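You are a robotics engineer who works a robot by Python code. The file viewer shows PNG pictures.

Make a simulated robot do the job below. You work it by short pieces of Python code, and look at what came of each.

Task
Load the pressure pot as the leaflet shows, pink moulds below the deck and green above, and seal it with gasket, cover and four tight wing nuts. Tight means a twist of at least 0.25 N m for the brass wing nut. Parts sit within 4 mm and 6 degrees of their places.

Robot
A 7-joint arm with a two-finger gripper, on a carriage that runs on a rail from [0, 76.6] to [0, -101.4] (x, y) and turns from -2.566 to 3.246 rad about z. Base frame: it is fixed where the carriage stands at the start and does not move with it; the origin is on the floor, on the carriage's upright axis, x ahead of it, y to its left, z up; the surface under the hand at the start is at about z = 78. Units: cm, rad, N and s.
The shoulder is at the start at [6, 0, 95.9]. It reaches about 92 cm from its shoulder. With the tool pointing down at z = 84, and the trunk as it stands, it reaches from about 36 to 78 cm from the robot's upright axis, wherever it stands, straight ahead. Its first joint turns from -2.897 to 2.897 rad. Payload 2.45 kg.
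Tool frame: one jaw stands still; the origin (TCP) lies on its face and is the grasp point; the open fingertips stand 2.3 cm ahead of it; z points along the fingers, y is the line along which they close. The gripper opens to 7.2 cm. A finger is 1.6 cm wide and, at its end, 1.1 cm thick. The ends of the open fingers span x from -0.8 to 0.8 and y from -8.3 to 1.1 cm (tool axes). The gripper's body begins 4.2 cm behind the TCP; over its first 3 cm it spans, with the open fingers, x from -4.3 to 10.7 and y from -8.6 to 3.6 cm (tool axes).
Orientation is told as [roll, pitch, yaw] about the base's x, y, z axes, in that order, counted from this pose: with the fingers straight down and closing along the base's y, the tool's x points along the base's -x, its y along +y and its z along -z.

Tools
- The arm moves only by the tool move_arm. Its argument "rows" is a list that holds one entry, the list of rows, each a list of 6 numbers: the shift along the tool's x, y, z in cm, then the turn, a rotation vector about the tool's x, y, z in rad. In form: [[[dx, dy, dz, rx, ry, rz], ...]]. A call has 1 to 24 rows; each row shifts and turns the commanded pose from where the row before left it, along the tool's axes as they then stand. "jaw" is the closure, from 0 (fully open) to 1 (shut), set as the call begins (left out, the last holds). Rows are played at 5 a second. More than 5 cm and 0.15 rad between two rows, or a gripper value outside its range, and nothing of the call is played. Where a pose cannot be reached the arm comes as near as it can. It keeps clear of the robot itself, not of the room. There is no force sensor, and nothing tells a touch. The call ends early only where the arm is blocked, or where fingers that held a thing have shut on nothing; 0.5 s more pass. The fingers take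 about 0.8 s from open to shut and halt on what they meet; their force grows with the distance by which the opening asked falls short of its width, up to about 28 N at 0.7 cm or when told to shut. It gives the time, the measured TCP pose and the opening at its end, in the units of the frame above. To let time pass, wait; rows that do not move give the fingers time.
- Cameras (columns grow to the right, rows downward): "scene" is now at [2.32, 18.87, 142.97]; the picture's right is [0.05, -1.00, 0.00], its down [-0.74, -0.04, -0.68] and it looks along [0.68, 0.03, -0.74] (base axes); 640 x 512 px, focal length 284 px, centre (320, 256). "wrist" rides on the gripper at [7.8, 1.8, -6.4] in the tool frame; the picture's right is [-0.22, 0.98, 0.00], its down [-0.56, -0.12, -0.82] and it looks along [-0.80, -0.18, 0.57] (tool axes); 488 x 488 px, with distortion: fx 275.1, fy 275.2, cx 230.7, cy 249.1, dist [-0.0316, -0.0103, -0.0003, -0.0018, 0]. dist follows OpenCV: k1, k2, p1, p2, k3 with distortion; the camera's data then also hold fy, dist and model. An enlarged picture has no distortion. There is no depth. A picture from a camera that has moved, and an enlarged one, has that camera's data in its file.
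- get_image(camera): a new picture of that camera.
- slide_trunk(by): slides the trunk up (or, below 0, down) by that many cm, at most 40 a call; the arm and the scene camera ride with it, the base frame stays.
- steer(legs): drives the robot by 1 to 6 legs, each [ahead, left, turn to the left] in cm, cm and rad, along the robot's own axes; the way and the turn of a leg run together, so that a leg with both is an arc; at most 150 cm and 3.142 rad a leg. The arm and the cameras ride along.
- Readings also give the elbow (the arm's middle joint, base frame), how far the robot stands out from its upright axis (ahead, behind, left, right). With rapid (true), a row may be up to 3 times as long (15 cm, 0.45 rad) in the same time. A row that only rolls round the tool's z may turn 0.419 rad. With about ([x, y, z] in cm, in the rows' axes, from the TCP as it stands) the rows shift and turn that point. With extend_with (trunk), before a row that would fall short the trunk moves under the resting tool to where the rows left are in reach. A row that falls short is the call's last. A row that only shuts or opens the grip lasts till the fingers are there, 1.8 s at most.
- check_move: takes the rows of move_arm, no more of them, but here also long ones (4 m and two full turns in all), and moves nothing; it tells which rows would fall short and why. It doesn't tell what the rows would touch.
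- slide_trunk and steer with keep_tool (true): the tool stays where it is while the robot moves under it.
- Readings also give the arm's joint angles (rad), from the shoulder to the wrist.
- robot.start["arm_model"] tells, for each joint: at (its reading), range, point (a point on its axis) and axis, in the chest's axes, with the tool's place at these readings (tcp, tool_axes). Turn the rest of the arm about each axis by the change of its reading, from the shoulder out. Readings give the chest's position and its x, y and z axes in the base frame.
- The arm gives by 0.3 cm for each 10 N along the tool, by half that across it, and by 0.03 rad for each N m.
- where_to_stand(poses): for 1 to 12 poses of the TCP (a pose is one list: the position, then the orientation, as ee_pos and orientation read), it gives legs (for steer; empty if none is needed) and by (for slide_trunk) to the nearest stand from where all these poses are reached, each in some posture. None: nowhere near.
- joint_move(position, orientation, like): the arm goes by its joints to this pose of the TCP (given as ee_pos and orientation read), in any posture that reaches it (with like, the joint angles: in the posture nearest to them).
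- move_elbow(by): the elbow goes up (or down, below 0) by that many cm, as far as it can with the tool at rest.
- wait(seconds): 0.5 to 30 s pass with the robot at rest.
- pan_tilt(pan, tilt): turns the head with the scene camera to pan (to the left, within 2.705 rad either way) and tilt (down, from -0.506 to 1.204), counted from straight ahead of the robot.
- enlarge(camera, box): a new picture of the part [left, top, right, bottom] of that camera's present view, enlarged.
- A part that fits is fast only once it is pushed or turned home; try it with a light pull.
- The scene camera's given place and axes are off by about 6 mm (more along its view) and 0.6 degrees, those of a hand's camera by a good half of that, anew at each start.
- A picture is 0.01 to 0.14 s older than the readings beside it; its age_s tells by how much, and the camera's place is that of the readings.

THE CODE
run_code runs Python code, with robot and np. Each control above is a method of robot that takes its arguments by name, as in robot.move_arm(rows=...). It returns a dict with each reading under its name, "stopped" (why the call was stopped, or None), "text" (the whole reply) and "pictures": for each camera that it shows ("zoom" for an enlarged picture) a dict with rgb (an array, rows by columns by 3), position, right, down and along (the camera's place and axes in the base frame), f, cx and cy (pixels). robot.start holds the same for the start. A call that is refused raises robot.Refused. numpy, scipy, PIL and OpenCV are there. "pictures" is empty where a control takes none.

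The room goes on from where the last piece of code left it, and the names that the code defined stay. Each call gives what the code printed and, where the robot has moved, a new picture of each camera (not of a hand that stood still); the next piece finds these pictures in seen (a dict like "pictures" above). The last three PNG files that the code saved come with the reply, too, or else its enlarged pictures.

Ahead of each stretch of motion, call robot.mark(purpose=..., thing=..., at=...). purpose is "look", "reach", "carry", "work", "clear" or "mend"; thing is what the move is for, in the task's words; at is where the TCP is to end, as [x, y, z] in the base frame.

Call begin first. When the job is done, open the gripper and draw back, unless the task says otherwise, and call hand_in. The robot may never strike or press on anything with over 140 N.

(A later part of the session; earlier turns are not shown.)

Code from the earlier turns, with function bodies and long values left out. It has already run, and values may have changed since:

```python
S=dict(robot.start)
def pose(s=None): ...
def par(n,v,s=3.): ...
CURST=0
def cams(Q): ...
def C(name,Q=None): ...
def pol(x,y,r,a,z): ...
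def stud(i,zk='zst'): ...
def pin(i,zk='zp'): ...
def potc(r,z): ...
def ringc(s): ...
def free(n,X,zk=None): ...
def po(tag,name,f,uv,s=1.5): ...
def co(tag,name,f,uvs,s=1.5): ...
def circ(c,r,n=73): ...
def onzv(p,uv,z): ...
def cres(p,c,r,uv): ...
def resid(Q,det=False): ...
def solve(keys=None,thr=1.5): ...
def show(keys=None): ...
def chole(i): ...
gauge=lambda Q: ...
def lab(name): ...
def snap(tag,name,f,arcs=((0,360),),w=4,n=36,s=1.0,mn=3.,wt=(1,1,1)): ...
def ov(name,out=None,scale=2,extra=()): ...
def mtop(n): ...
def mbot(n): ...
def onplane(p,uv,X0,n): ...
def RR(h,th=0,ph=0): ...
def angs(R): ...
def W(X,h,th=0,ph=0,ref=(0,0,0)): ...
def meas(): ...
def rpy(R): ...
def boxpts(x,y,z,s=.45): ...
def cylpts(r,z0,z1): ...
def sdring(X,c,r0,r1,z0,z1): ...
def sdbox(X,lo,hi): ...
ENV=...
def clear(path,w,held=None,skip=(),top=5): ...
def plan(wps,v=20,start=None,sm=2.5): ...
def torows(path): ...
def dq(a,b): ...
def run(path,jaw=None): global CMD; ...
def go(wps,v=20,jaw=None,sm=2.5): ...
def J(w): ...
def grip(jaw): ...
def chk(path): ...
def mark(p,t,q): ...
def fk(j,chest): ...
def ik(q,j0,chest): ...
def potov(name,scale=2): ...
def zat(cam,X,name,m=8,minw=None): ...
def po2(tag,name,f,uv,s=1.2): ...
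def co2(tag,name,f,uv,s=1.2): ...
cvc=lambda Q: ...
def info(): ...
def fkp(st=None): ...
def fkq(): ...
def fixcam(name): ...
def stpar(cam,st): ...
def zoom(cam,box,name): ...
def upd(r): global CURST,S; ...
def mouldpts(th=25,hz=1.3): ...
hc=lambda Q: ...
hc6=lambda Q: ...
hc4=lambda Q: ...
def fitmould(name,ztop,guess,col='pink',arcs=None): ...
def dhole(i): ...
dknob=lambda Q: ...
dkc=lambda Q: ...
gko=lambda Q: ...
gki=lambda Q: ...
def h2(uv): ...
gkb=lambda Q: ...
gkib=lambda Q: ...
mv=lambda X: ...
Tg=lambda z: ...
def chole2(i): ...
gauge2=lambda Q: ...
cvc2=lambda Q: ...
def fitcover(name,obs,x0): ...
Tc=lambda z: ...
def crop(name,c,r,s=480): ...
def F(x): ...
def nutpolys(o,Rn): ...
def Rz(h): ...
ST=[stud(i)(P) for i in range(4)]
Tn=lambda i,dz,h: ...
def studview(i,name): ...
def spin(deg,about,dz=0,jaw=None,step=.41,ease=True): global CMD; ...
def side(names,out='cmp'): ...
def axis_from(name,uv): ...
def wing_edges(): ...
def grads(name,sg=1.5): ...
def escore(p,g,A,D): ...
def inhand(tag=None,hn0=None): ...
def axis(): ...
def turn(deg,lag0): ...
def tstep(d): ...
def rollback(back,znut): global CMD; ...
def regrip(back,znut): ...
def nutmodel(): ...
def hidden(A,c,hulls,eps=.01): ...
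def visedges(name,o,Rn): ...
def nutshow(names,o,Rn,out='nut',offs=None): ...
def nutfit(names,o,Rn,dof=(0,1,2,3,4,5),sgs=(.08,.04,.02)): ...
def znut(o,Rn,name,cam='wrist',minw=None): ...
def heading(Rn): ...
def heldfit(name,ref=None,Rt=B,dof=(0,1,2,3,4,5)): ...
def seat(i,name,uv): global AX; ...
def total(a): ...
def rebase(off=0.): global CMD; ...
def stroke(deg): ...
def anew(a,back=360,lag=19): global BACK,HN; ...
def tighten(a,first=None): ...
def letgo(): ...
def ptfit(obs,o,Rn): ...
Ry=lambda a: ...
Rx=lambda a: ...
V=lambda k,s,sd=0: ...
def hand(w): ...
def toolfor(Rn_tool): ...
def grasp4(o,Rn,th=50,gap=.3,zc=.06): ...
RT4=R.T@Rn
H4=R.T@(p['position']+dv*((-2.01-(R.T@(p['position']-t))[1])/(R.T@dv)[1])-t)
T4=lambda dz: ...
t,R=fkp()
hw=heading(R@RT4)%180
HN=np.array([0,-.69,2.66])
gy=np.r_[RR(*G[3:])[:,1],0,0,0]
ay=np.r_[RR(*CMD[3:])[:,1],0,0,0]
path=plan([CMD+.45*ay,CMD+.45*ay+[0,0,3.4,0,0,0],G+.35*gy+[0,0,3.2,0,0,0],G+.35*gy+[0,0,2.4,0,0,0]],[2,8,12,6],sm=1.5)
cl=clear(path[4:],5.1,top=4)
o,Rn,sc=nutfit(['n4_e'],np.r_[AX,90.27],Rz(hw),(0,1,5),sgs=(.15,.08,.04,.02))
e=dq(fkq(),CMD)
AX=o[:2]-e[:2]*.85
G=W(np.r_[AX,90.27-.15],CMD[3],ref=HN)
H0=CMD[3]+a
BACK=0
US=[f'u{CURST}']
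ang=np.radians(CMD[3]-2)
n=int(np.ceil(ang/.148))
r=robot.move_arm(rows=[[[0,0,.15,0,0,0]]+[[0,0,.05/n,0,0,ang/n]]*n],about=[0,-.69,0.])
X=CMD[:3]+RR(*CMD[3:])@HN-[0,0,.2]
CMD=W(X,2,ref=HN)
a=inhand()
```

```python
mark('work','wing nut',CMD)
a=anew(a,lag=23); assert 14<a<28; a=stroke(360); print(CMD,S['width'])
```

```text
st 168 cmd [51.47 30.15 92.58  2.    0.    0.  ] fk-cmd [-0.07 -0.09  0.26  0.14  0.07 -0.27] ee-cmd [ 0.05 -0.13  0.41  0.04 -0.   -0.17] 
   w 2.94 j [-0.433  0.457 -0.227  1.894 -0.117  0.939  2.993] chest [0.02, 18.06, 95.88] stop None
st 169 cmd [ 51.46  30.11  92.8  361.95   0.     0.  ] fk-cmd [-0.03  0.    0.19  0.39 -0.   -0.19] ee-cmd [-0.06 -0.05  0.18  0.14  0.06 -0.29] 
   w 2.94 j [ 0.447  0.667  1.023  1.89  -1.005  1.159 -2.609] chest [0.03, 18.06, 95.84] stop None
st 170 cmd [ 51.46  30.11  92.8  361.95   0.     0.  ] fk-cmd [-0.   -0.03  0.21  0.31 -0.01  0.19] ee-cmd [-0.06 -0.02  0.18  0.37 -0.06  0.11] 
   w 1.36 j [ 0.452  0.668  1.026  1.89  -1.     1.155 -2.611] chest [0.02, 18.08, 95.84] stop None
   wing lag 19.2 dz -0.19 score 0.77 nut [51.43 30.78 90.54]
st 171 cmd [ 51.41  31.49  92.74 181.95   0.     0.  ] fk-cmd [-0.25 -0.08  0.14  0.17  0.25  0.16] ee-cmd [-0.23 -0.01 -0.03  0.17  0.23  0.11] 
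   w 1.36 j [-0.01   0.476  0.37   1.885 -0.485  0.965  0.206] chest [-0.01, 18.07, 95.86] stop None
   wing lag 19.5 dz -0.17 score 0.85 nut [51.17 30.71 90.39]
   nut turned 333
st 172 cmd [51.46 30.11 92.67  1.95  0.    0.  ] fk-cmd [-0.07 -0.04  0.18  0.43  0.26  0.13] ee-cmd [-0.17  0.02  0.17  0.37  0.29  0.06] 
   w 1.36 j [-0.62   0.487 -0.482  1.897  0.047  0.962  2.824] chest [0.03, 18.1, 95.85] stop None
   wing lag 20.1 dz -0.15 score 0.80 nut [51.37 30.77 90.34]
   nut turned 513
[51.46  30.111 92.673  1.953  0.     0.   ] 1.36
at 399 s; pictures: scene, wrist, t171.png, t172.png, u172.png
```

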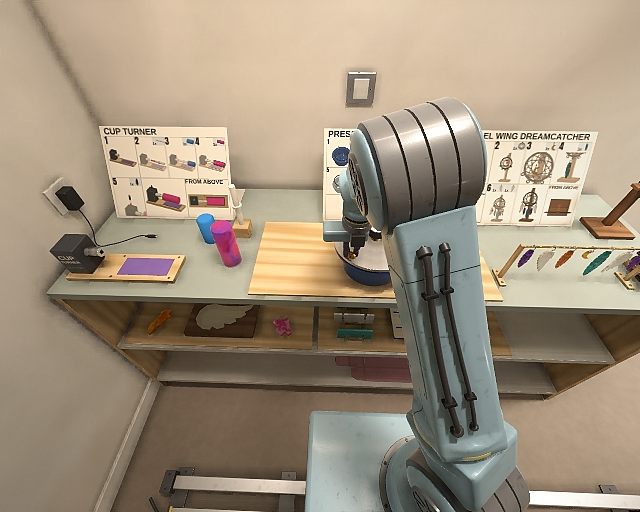

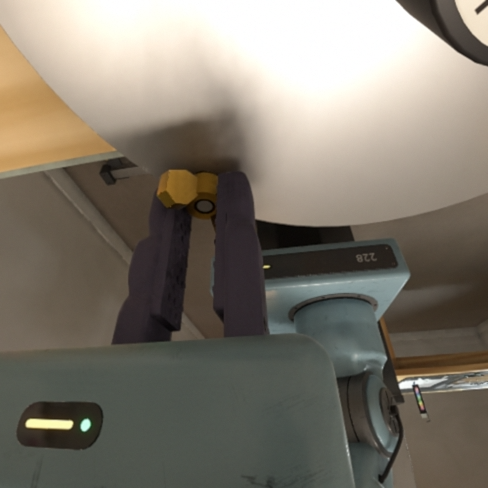

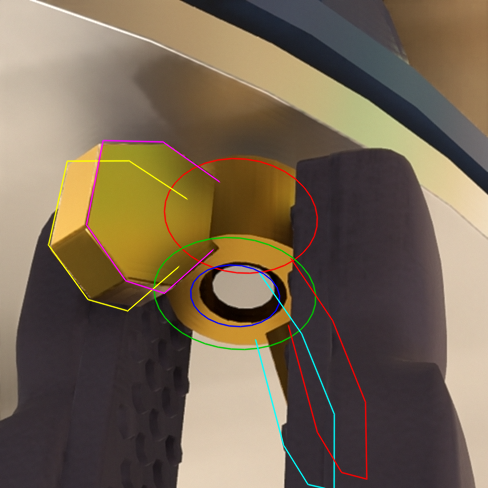

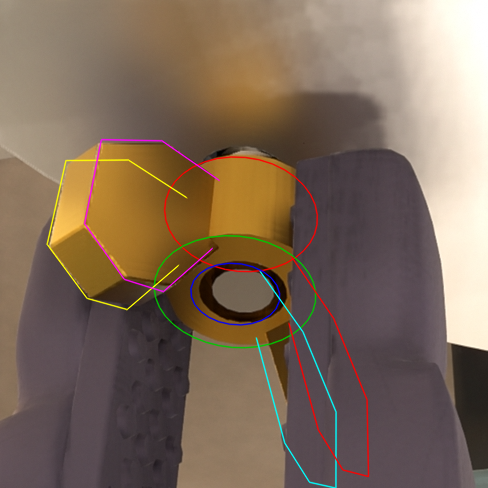

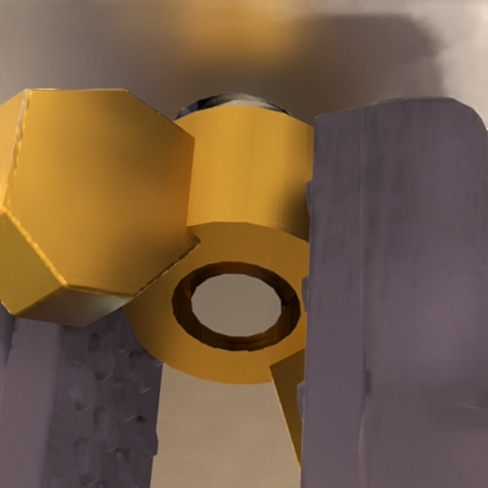

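```python
for k in range(2):
    a=anew(a,lag=23); assert 14<a<28; a=stroke(360); print(CMD,S['width'])
```

```text
st 173 cmd [51.46 30.11 92.67  1.95  0.    0.  ] fk-cmd [-0.07 -0.04  0.18  0.31  0.26  0.13] ee-cmd [-0.16 -0.02  0.17  0.26  0.29 -0.  ] 
   w 2.97 j [-0.62   0.487 -0.482  1.897  0.047  0.962  2.826] chest [0.02, 18.07, 95.86] stop None
st 174 cmd [ 51.42  30.11  92.67 359.04   0.     0.  ] fk-cmd [-0.09 -0.03  0.15  0.51  0.09 -0.09] ee-cmd [-0.09  0.13  0.09  0.41  0.11 -0.11] 
   w 2.97 j [ 0.384  0.611  0.906  1.897 -0.895  1.089 -2.616] chest [-0.06, 18.03, 95.97] stop None
st 175 cmd [ 51.42  30.11  92.67 359.04   0.     0.  ] fk-cmd [-0.08 -0.04  0.12  0.54  0.14 -0.21] ee-cmd [-0.12  0.06  0.05  0.53  0.11 -0.23] 
   w 1.37 j [ 0.382  0.611  0.904  1.897 -0.897  1.089 -2.615] chest [-0.07, 18.02, 95.97] stop None
   wing lag 24.3 dz -0.01 score 0.84 nut [51.36 30.75 90.14]
st 176 cmd [ 51.45  31.49  92.61 179.04   0.     0.  ] fk-cmd [-0.22  0.06  0.12  0.7   0.07  0.05] ee-cmd [-0.14 -0.    0.17  0.45  0.06  0.06] 
   w 1.37 j [-0.154  0.461  0.18   1.885 -0.36   0.941  0.148] chest [-0.08, 18.02, 95.97] stop None
   wing lag 23.5 dz -0.00 score 0.88 nut [51.22 30.86 90.08]
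   nut turned 692
st 177 cmd [51.42 30.11 92.55 -0.96  0.    0.  ] fk-cmd [-0.09 -0.03  0.16  0.77 -0.03  0.06] ee-cmd [ 0.03 -0.04  0.11  0.81 -0.11  0.06] 
   w 1.37 j [-0.731  0.524 -0.639  1.897  0.143  0.997  2.761] chest [-0.06, 18.02, 95.98] stop None
   wing lag 23.4 dz -0.01 score 0.81 nut [51.34 30.78 90.05]
   nut turned 872
[51.424 30.111 92.547 -0.961  0.     0.   ] 1.37
st 178 cmd [51.42 30.11 92.55 -0.96  0.    0.  ] fk-cmd [-0.09 -0.03  0.16  0.77 -0.03  0.06] ee-cmd [ 0.02 -0.08  0.11  0.64 -0.11  0.11] 
   w 2.96 j [-0.731  0.524 -0.639  1.897  0.143  0.997  2.761] chest [-0.07, 18.02, 95.98] stop None
st 179 cmd [ 51.43  30.11  92.55 359.41   0.     0.  ] fk-cmd [-0.07 -0.08  0.24  0.4   0.09 -0.03] ee-cmd [-0.14 -0.14  0.24  0.26 -0.    0.  ] 
   w 2.96 j [ 0.321  0.571  0.801  1.897 -0.803  1.045 -2.679] chest [-0.07, 18.03, 95.98] stop None
st 180 cmd [ 51.43  30.11  92.55 359.41   0.     0.  ] fk-cmd [-0.09  0.01  0.24  0.4   0.09 -0.03] ee-cmd [-0.15 -0.09  0.21  0.26 -0.    0.  ] 
   w 1.35 j [ 0.319  0.571  0.801  1.897 -0.803  1.045 -2.677] chest [-0.07, 18.04, 95.98] stop None
   wing lag 23.8 dz 0.10 score 0.84 nut [51.34 30.81 90.03]
st 181 cmd [ 51.44  31.49  92.48 179.41   0.     0.  ] fk-cmd [-0.16 -0.05  0.22  0.24  0.06 -0.05] ee-cmd [-0.18 -0.01  0.26  0.18 -0.    0.06] 
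   w 1.35 j [-0.237  0.457  0.066  1.885 -0.286  0.935  0.082] chest [-0.08, 18.03, 95.98] stop None
   wing lag 23.4 dz 0.10 score 0.92 nut [51.28 30.76 89.94]
   nut turned 1052
st 182 cmd [51.43 30.11 92.42 -0.59  0.    0.  ] fk-cmd [-0.09 -0.03  0.31  0.43 -0.05  0.16] ee-cmd [ 0.   -0.    0.27  0.32 -0.06  0.11] 
   w 1.35 j [-0.812  0.559 -0.761  1.897  0.22   1.033  2.669] chest [-0.02, 18.19, 95.92] stop None
   wing lag 23.2 dz 0.08 score 0.80 nut [51.34 30.78 89.99]
   nut turned 1232
[51.429 30.111 92.422 -0.585  0.     0.   ] 1.35
at 432 s; pictures: scene, wrist, t181.png, t182.png, u182.png
```

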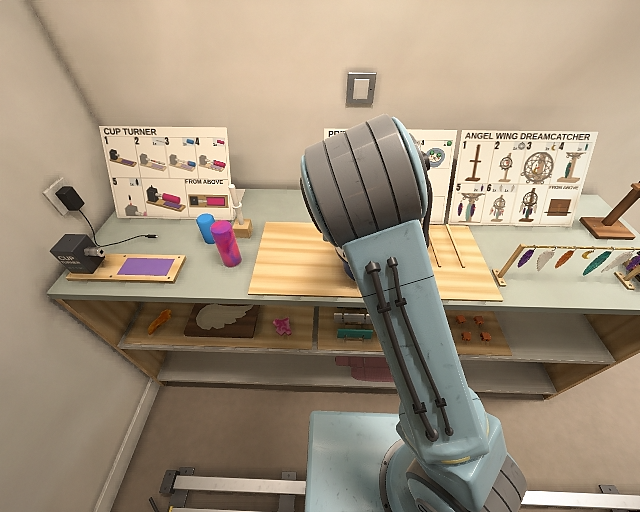

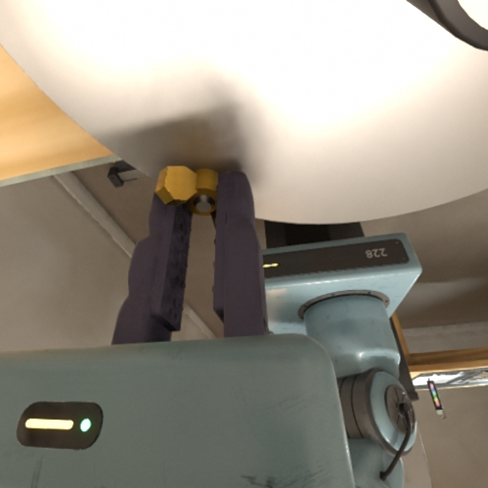

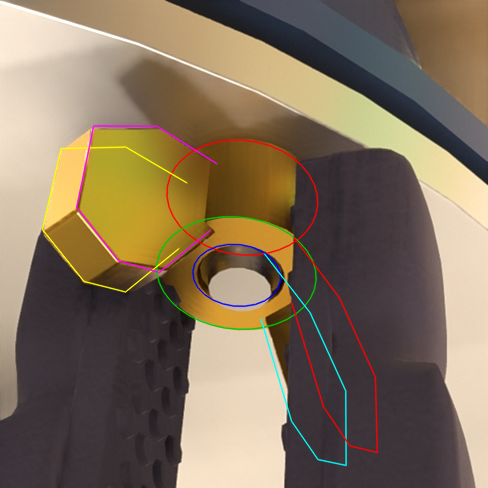

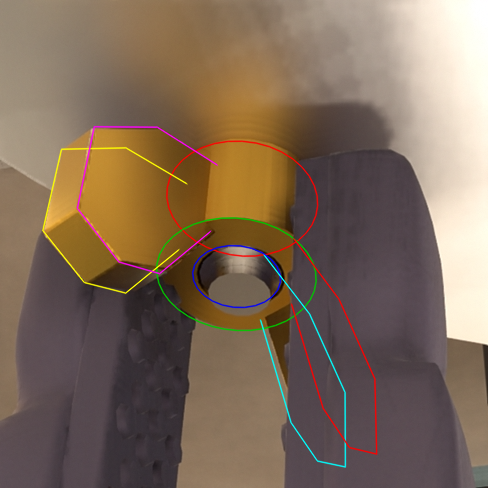

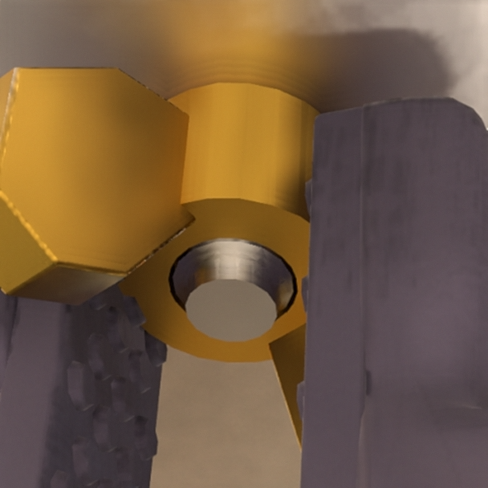

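```python
a=anew(a,lag=23); assert 14<a<28
a=stroke(194); print(total(a),CMD,S['width'])
side([US[-1],'u120','u151'])
```

```text
st 183 cmd [51.43 30.11 92.42 -0.59  0.    0.  ] fk-cmd [-0.11  0.01  0.27  0.43 -0.08  0.11] ee-cmd [ 0.   -0.04  0.27  0.32 -0.    0.11] 
   w 2.96 j [-0.813  0.56  -0.761  1.897  0.22   1.033  2.67 ] chest [-0.02, 18.18, 95.91] stop None
st 184 cmd [ 51.43  30.11  92.42 359.6    0.     0.  ] fk-cmd [-0.11 -0.12  0.09  0.56  0.02 -0.07] ee-cmd [-0.1   0.04  0.17  0.49  0.11 -0.11] 
   w 2.96 j [ 0.26   0.545  0.707  1.901 -0.73   1.009 -2.731] chest [-0.02, 18.19, 95.91] stop None
st 185 cmd [ 51.43  30.11  92.42 359.6    0.     0.  ] fk-cmd [-0.13 -0.04  0.11  0.66  0.03 -0.02] ee-cmd [-0.11  0.05  0.19  0.55  0.11 -0.06] 
   w 1.33 j [ 0.26   0.545  0.709  1.901 -0.73   1.009 -2.731] chest [-0.02, 18.2, 95.91] stop None
   wing lag 22.9 dz -0.04 score 0.84 nut [51.3  30.76 89.91]
st 186 cmd [ 51.61  31.47  92.35 165.6    0.     0.  ] fk-cmd [-0.16 -0.01  0.14  0.43  0.04 -0.22] ee-cmd [-0.19 -0.01  0.19  0.37  0.06 -0.11] 
   w 1.33 j [-0.349  0.463 -0.084  1.883 -0.188  0.929  0.232] chest [-0.02, 18.21, 95.91] stop None
   wing lag 23.1 dz -0.03 score 0.88 nut [51.28 30.8  89.85]
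   nut turned 1426
1426.1185862222883 [ 51.607  31.469  92.355 165.597   0.      0.   ] 1.33
at 444 s; pictures: scene, wrist, t186.png, u186.png, cmp.png
```

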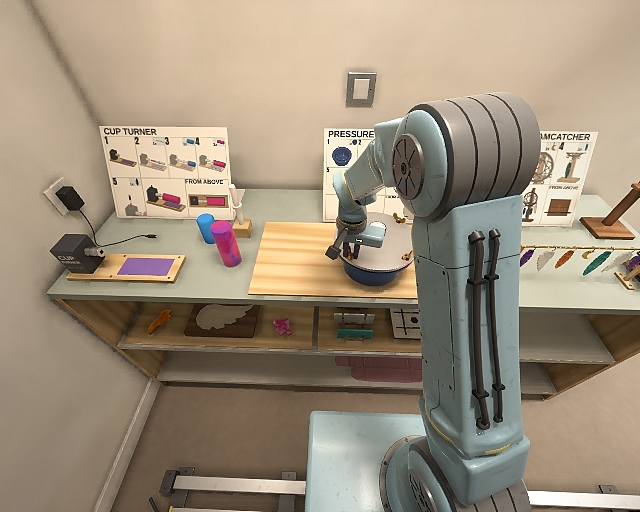

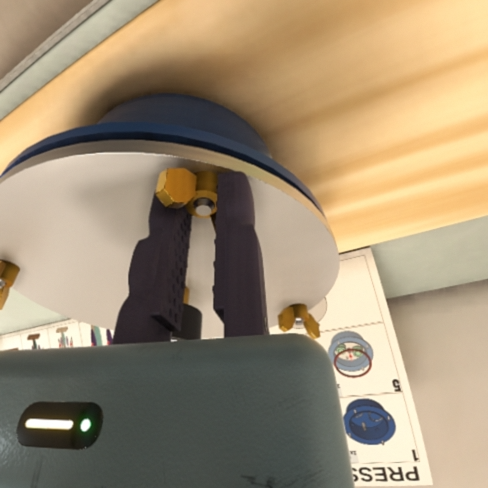

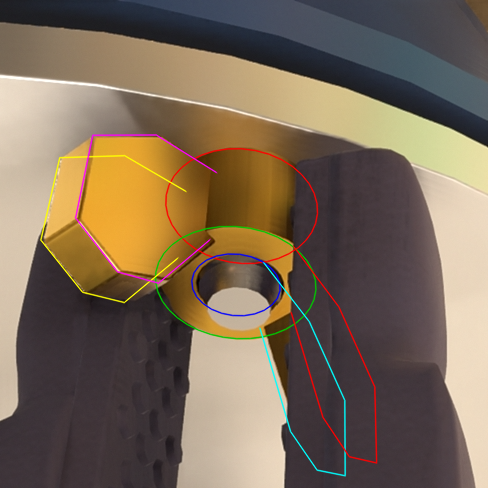

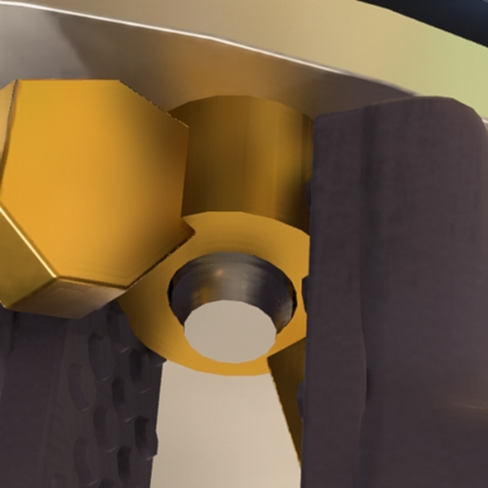

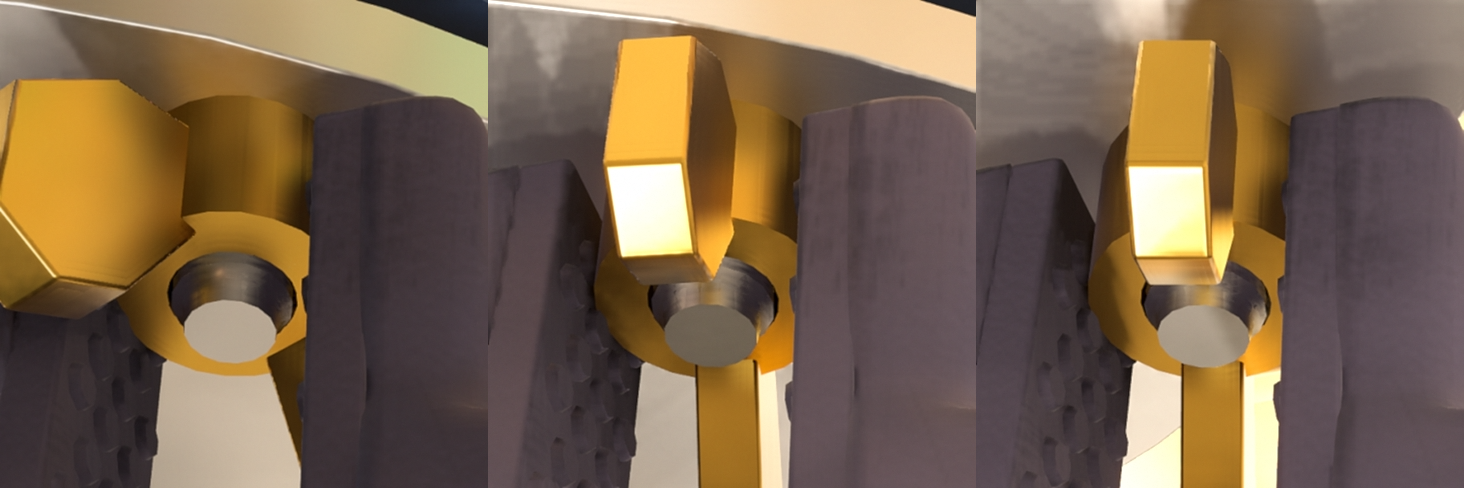

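```python
print('e0',dq(fkq(),CMD)[3])
a,e=tighten(a); print(a,e,S['width'],CMD)
```

```text
e0 0.4272519290605885
st 187 cmd [ 52.04  31.13  92.35 118.83   0.     0.  ] fk-cmd [-0.15  0.01  0.2   1.24 -0.01  0.05] ee-cmd [-0.11  0.17 -0.    1.3  -0.06  0.17] 
   w 1.41 j [-0.497  0.483 -0.293  1.869 -0.068  0.953  0.902] chest [-0.01, 18.2, 95.91] stop None
   wing lag 33.0 dz 0.06 score 0.85 nut [51.29 30.79 89.84]
   nut heading 153.0  give 1.24 deg (ee 1.30)
   total 1461.8
st 188 cmd [ 52.07  31.08  92.35 113.83   0.     0.  ] fk-cmd [-0.16  0.05  0.21  1.36  0.15 -0.03] ee-cmd [-0.13  0.09  0.15  1.25  0.06 -0.06] 
   w 1.46 j [-0.511  0.485 -0.314  1.869 -0.051  0.955  0.97 ] chest [-0.01, 18.21, 95.91] stop None
   wing lag 34.3 dz 0.06 score 0.88 nut [51.28 30.84 89.84]
   nut heading 149.4  give 1.36 deg (ee 1.25)
   total 1465.4
st 189 cmd [ 52.09  31.02  92.35 108.83   0.     0.  ] fk-cmd [-0.14 -0.    0.14  1.74  0.15  0.01] ee-cmd [-0.13  0.1   0.15  1.61  0.11 -0.06] 
   w 1.46 j [-0.524  0.489 -0.335  1.869 -0.037  0.956  1.035] chest [-0.01, 18.21, 95.91] stop None
   wing lag 35.4 dz 0.07 score 0.90 nut [51.3  30.79 89.77]
   nut heading 146.0  give 1.74 deg (ee 1.61)
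   total 1468.8
35.41363477706909 1.7371562187811378 1.46 [ 52.089  31.024  92.355 108.831   0.      0.   ]
at 447 s; pictures: scene, wrist, t187.png, t188.png, t189.png
```

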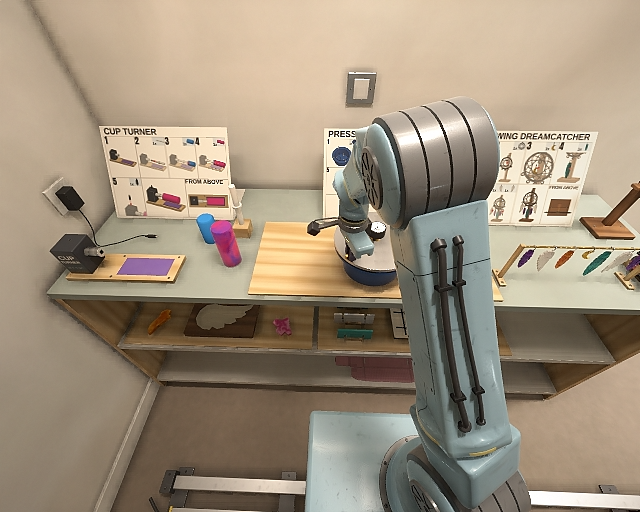

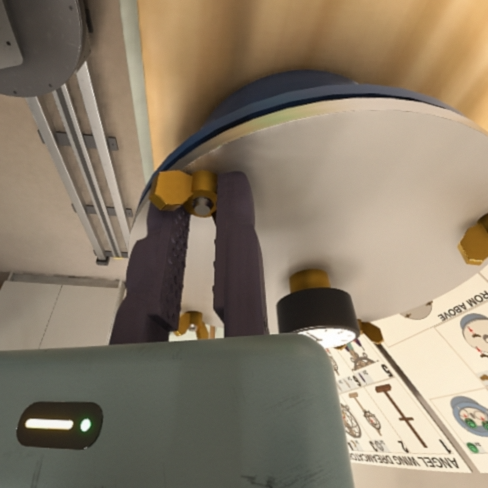

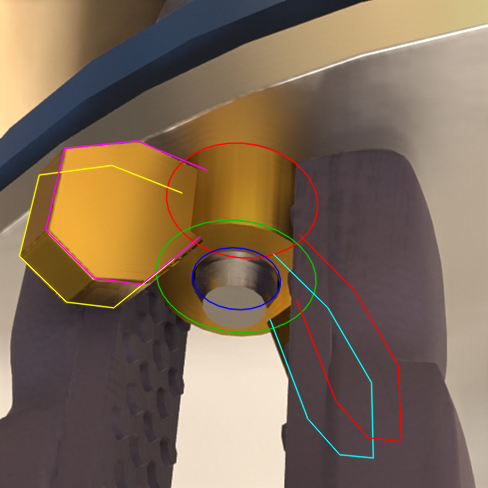

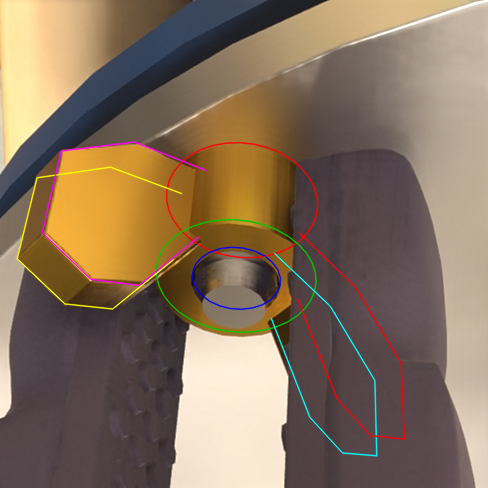

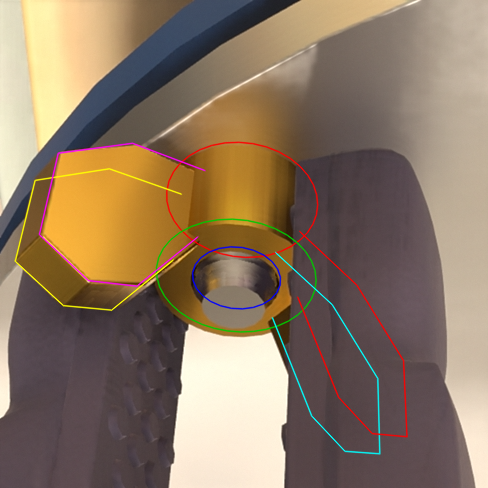

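```python
letgo()
```

```text
st 190 cmd [ 52.09  31.02  92.35 108.83   0.     0.  ] fk-cmd [-0.07 -0.06  0.19  0.76  0.19 -0.11] ee-cmd [ 0.   -0.05  0.17  0.75  0.17 -0.06] 
   w 3.24 j [-0.525  0.489 -0.339  1.868 -0.033  0.956  1.047] chest [0.0, 18.22, 95.92] stop None
spring-back deg 0.9797830962892249 0.8594366926962493 Nm 0.5700146995210537
at 448 s; pictures: scene, wrist
```

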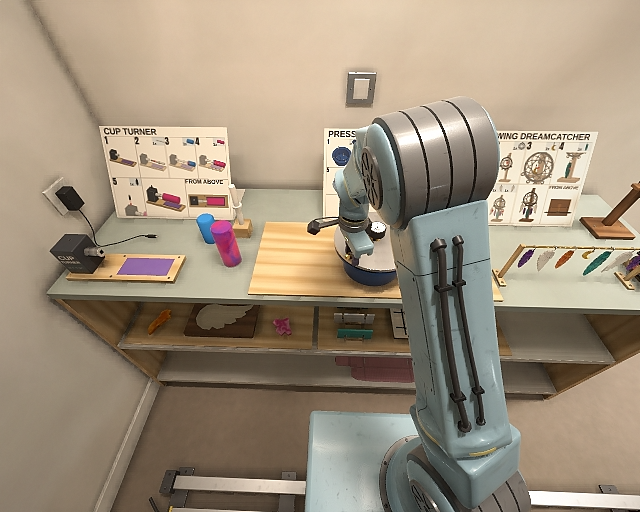

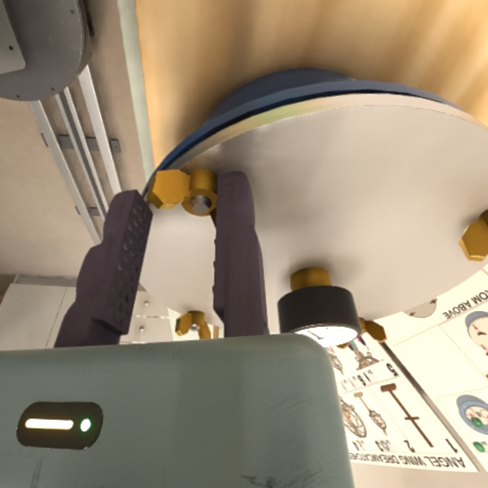

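```python
ay=np.r_[RR(*CMD[3:])[:,1],0,0,0];print(ay)
wps=[CMD+.3*ay+[0,0,.3,4,0,0],CMD+.3*ay+[0,0,4,6,0,0], CMD+[-5,3,17,20,0,0]]
p=plan(wps,[4,14,20],sm=2.5);print(np.round(p,2));chk(p);print(clear(p,7.2))
```

```text
[0.946 0.323 0.    0.    0.    0.   ]
[[ 52.09  31.02  92.35 108.83   0.     0.  ]
 [ 52.17  31.05  92.59 110.11   0.     0.  ]
 [ 52.27  31.09  93.79 112.24   0.     0.  ]
 [ 51.98  31.33  96.23 115.27   0.     0.  ]
 [ 51.04  31.85  99.52 118.3    0.     0.  ]
 [ 49.64  32.62 103.08 122.07   0.     0.  ]
 [ 48.27  33.38 106.45 125.71   0.     0.  ]
 [ 47.4   33.85 108.59 128.     0.     0.  ]
 [ 47.09  34.02 109.35 128.83   0.     0.  ]]
8 rows; every row is in reach
[((-1.23, 0), ('fix', 'nutD')), ((0.4, 0), ('fix', 'cover')), ((0.45, 0), ('fix', 'stud1')), ((1.47, 0), ('fix', 'wall')), ((1.71, 0), ('fix', 'flange'))]
at 448 s; pictures: scene, wrist
```

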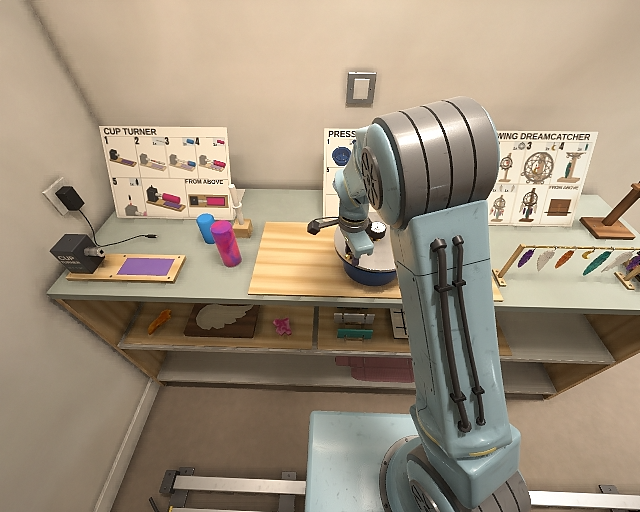

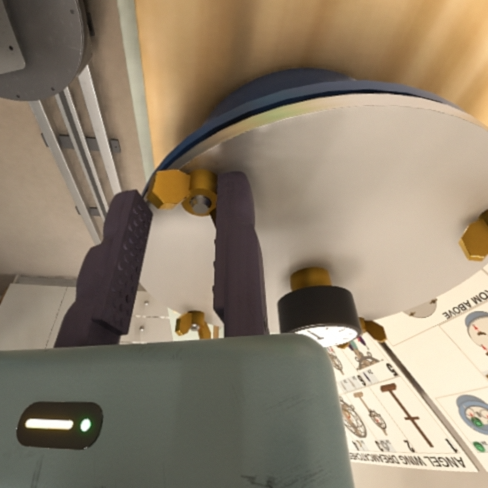

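```python
wps=[CMD+.4*ay+[0,0,.4,4,0,0],CMD+.4*ay+[0,0,4.5,7,0,0], CMD+[-5,3,17,20,0,0]]
p=plan(wps,[4,14,20],sm=1.0);print(np.round(p,2))
mark('clear','wing nut',wps[-1])
run(p,0.)
zoom('scene',[322,200,429,286],'fin1')
zoom('scene',[30,100,350,356],'fin2')
zoom('scene',[400,130,640,322],'fin3')
```

```text
[[ 52.09  31.02  92.35 108.83   0.     0.  ]
 [ 52.32  31.1   92.7  111.37   0.     0.  ]
 [ 52.47  31.15  94.73 114.28   0.     0.  ]
 [ 52.11  31.34  97.55 116.59   0.     0.  ]
 [ 50.73  32.08 100.89 120.03   0.     0.  ]
 [ 49.27  32.86 104.28 123.55   0.     0.  ]
 [ 47.82  33.63 107.66 127.07   0.     0.  ]
 [ 47.09  34.02 109.35 128.83   0.     0.  ]]
st 191 cmd [ 47.09  34.02 109.35 128.83   0.     0.  ] fk-cmd [-0.12 -0.3   0.09  0.73 -0.12  0.05] ee-cmd [-0.02 -0.41  0.14  0.52 -0.    0.  ] 
   w 7.21 j [-0.597  0.213 -0.279  1.707 -0.361  1.459  0.764] chest [-0.02, 18.19, 95.91] stop None
at 450 s; pictures: scene, wrist, fin1.png, fin2.png, fin3.png
```

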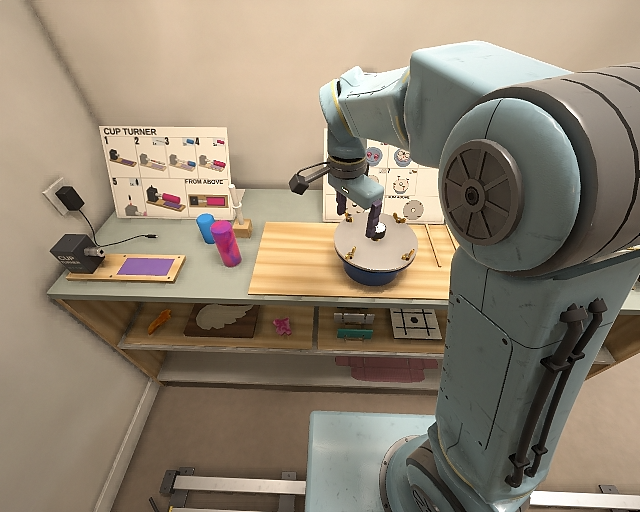

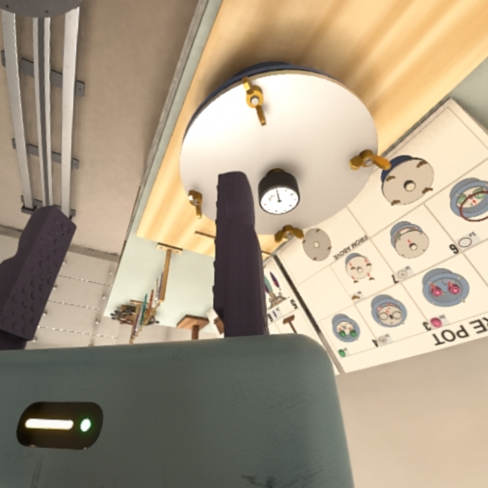

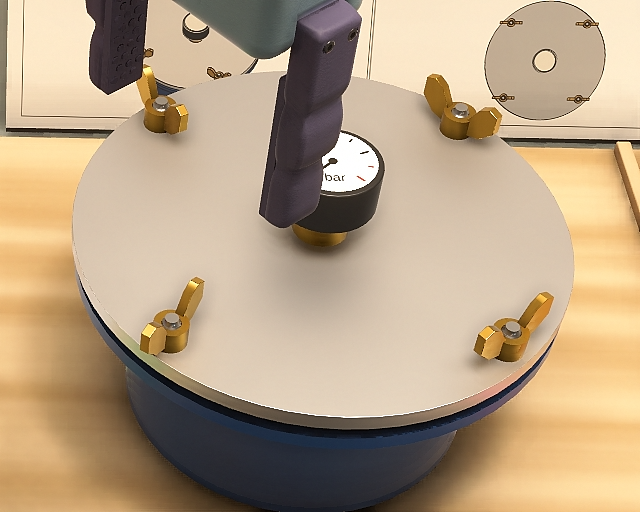

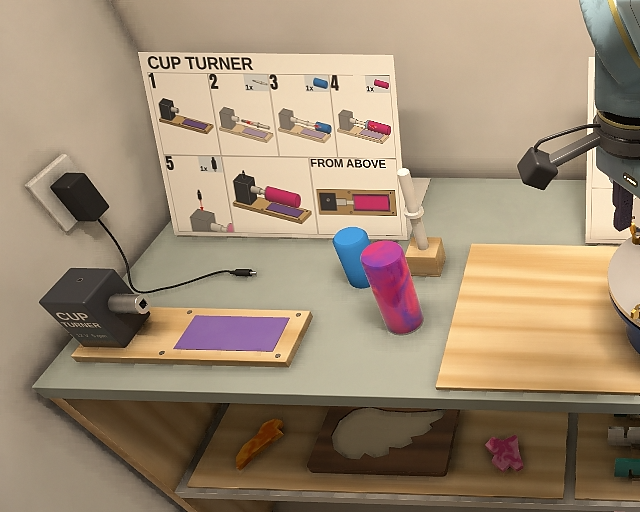

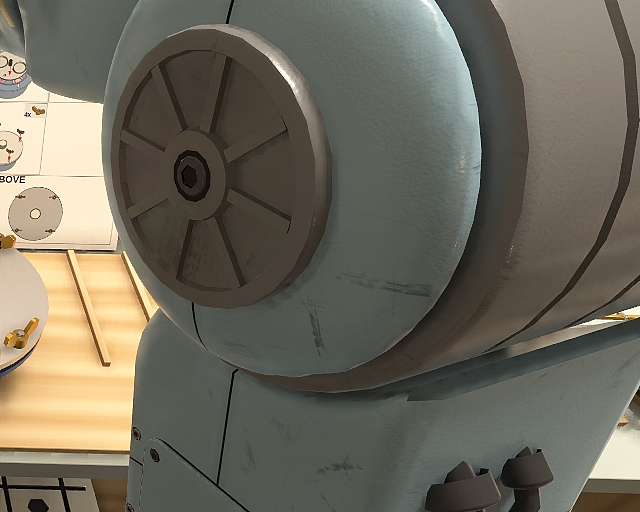

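```python
zoom('wrist',[170,45,400,275],'fin4')
zoom('wrist',[258,140,488,370],'fin5')
zoom('wrist',[90,215,230,355],'fin6')
```

```text
at 450 s; pictures: fin4.png, fin5.png, fin6.png
```

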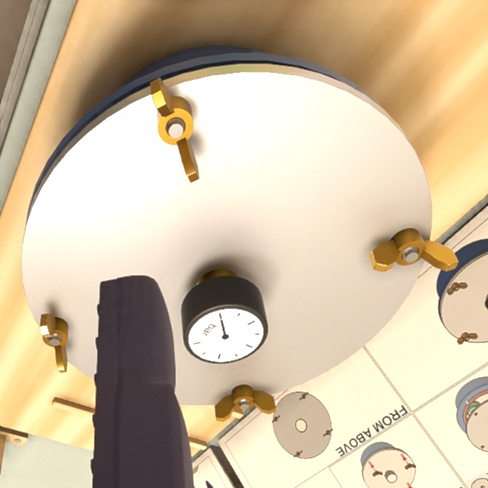

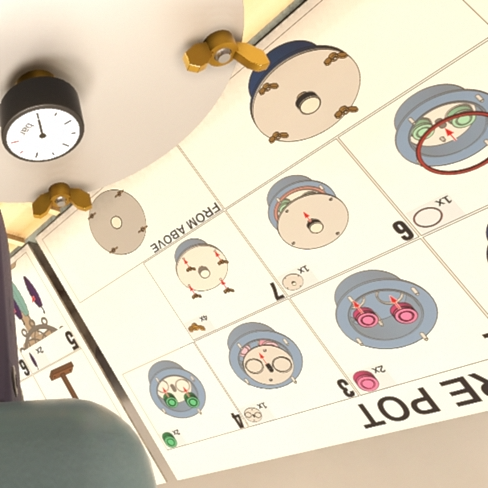

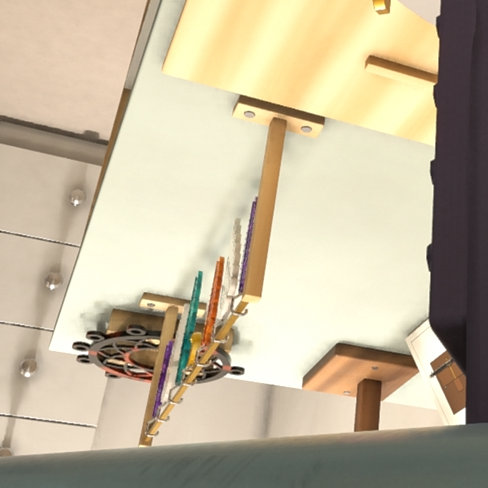

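Request:
hand_in()

```text
Handed in.
```

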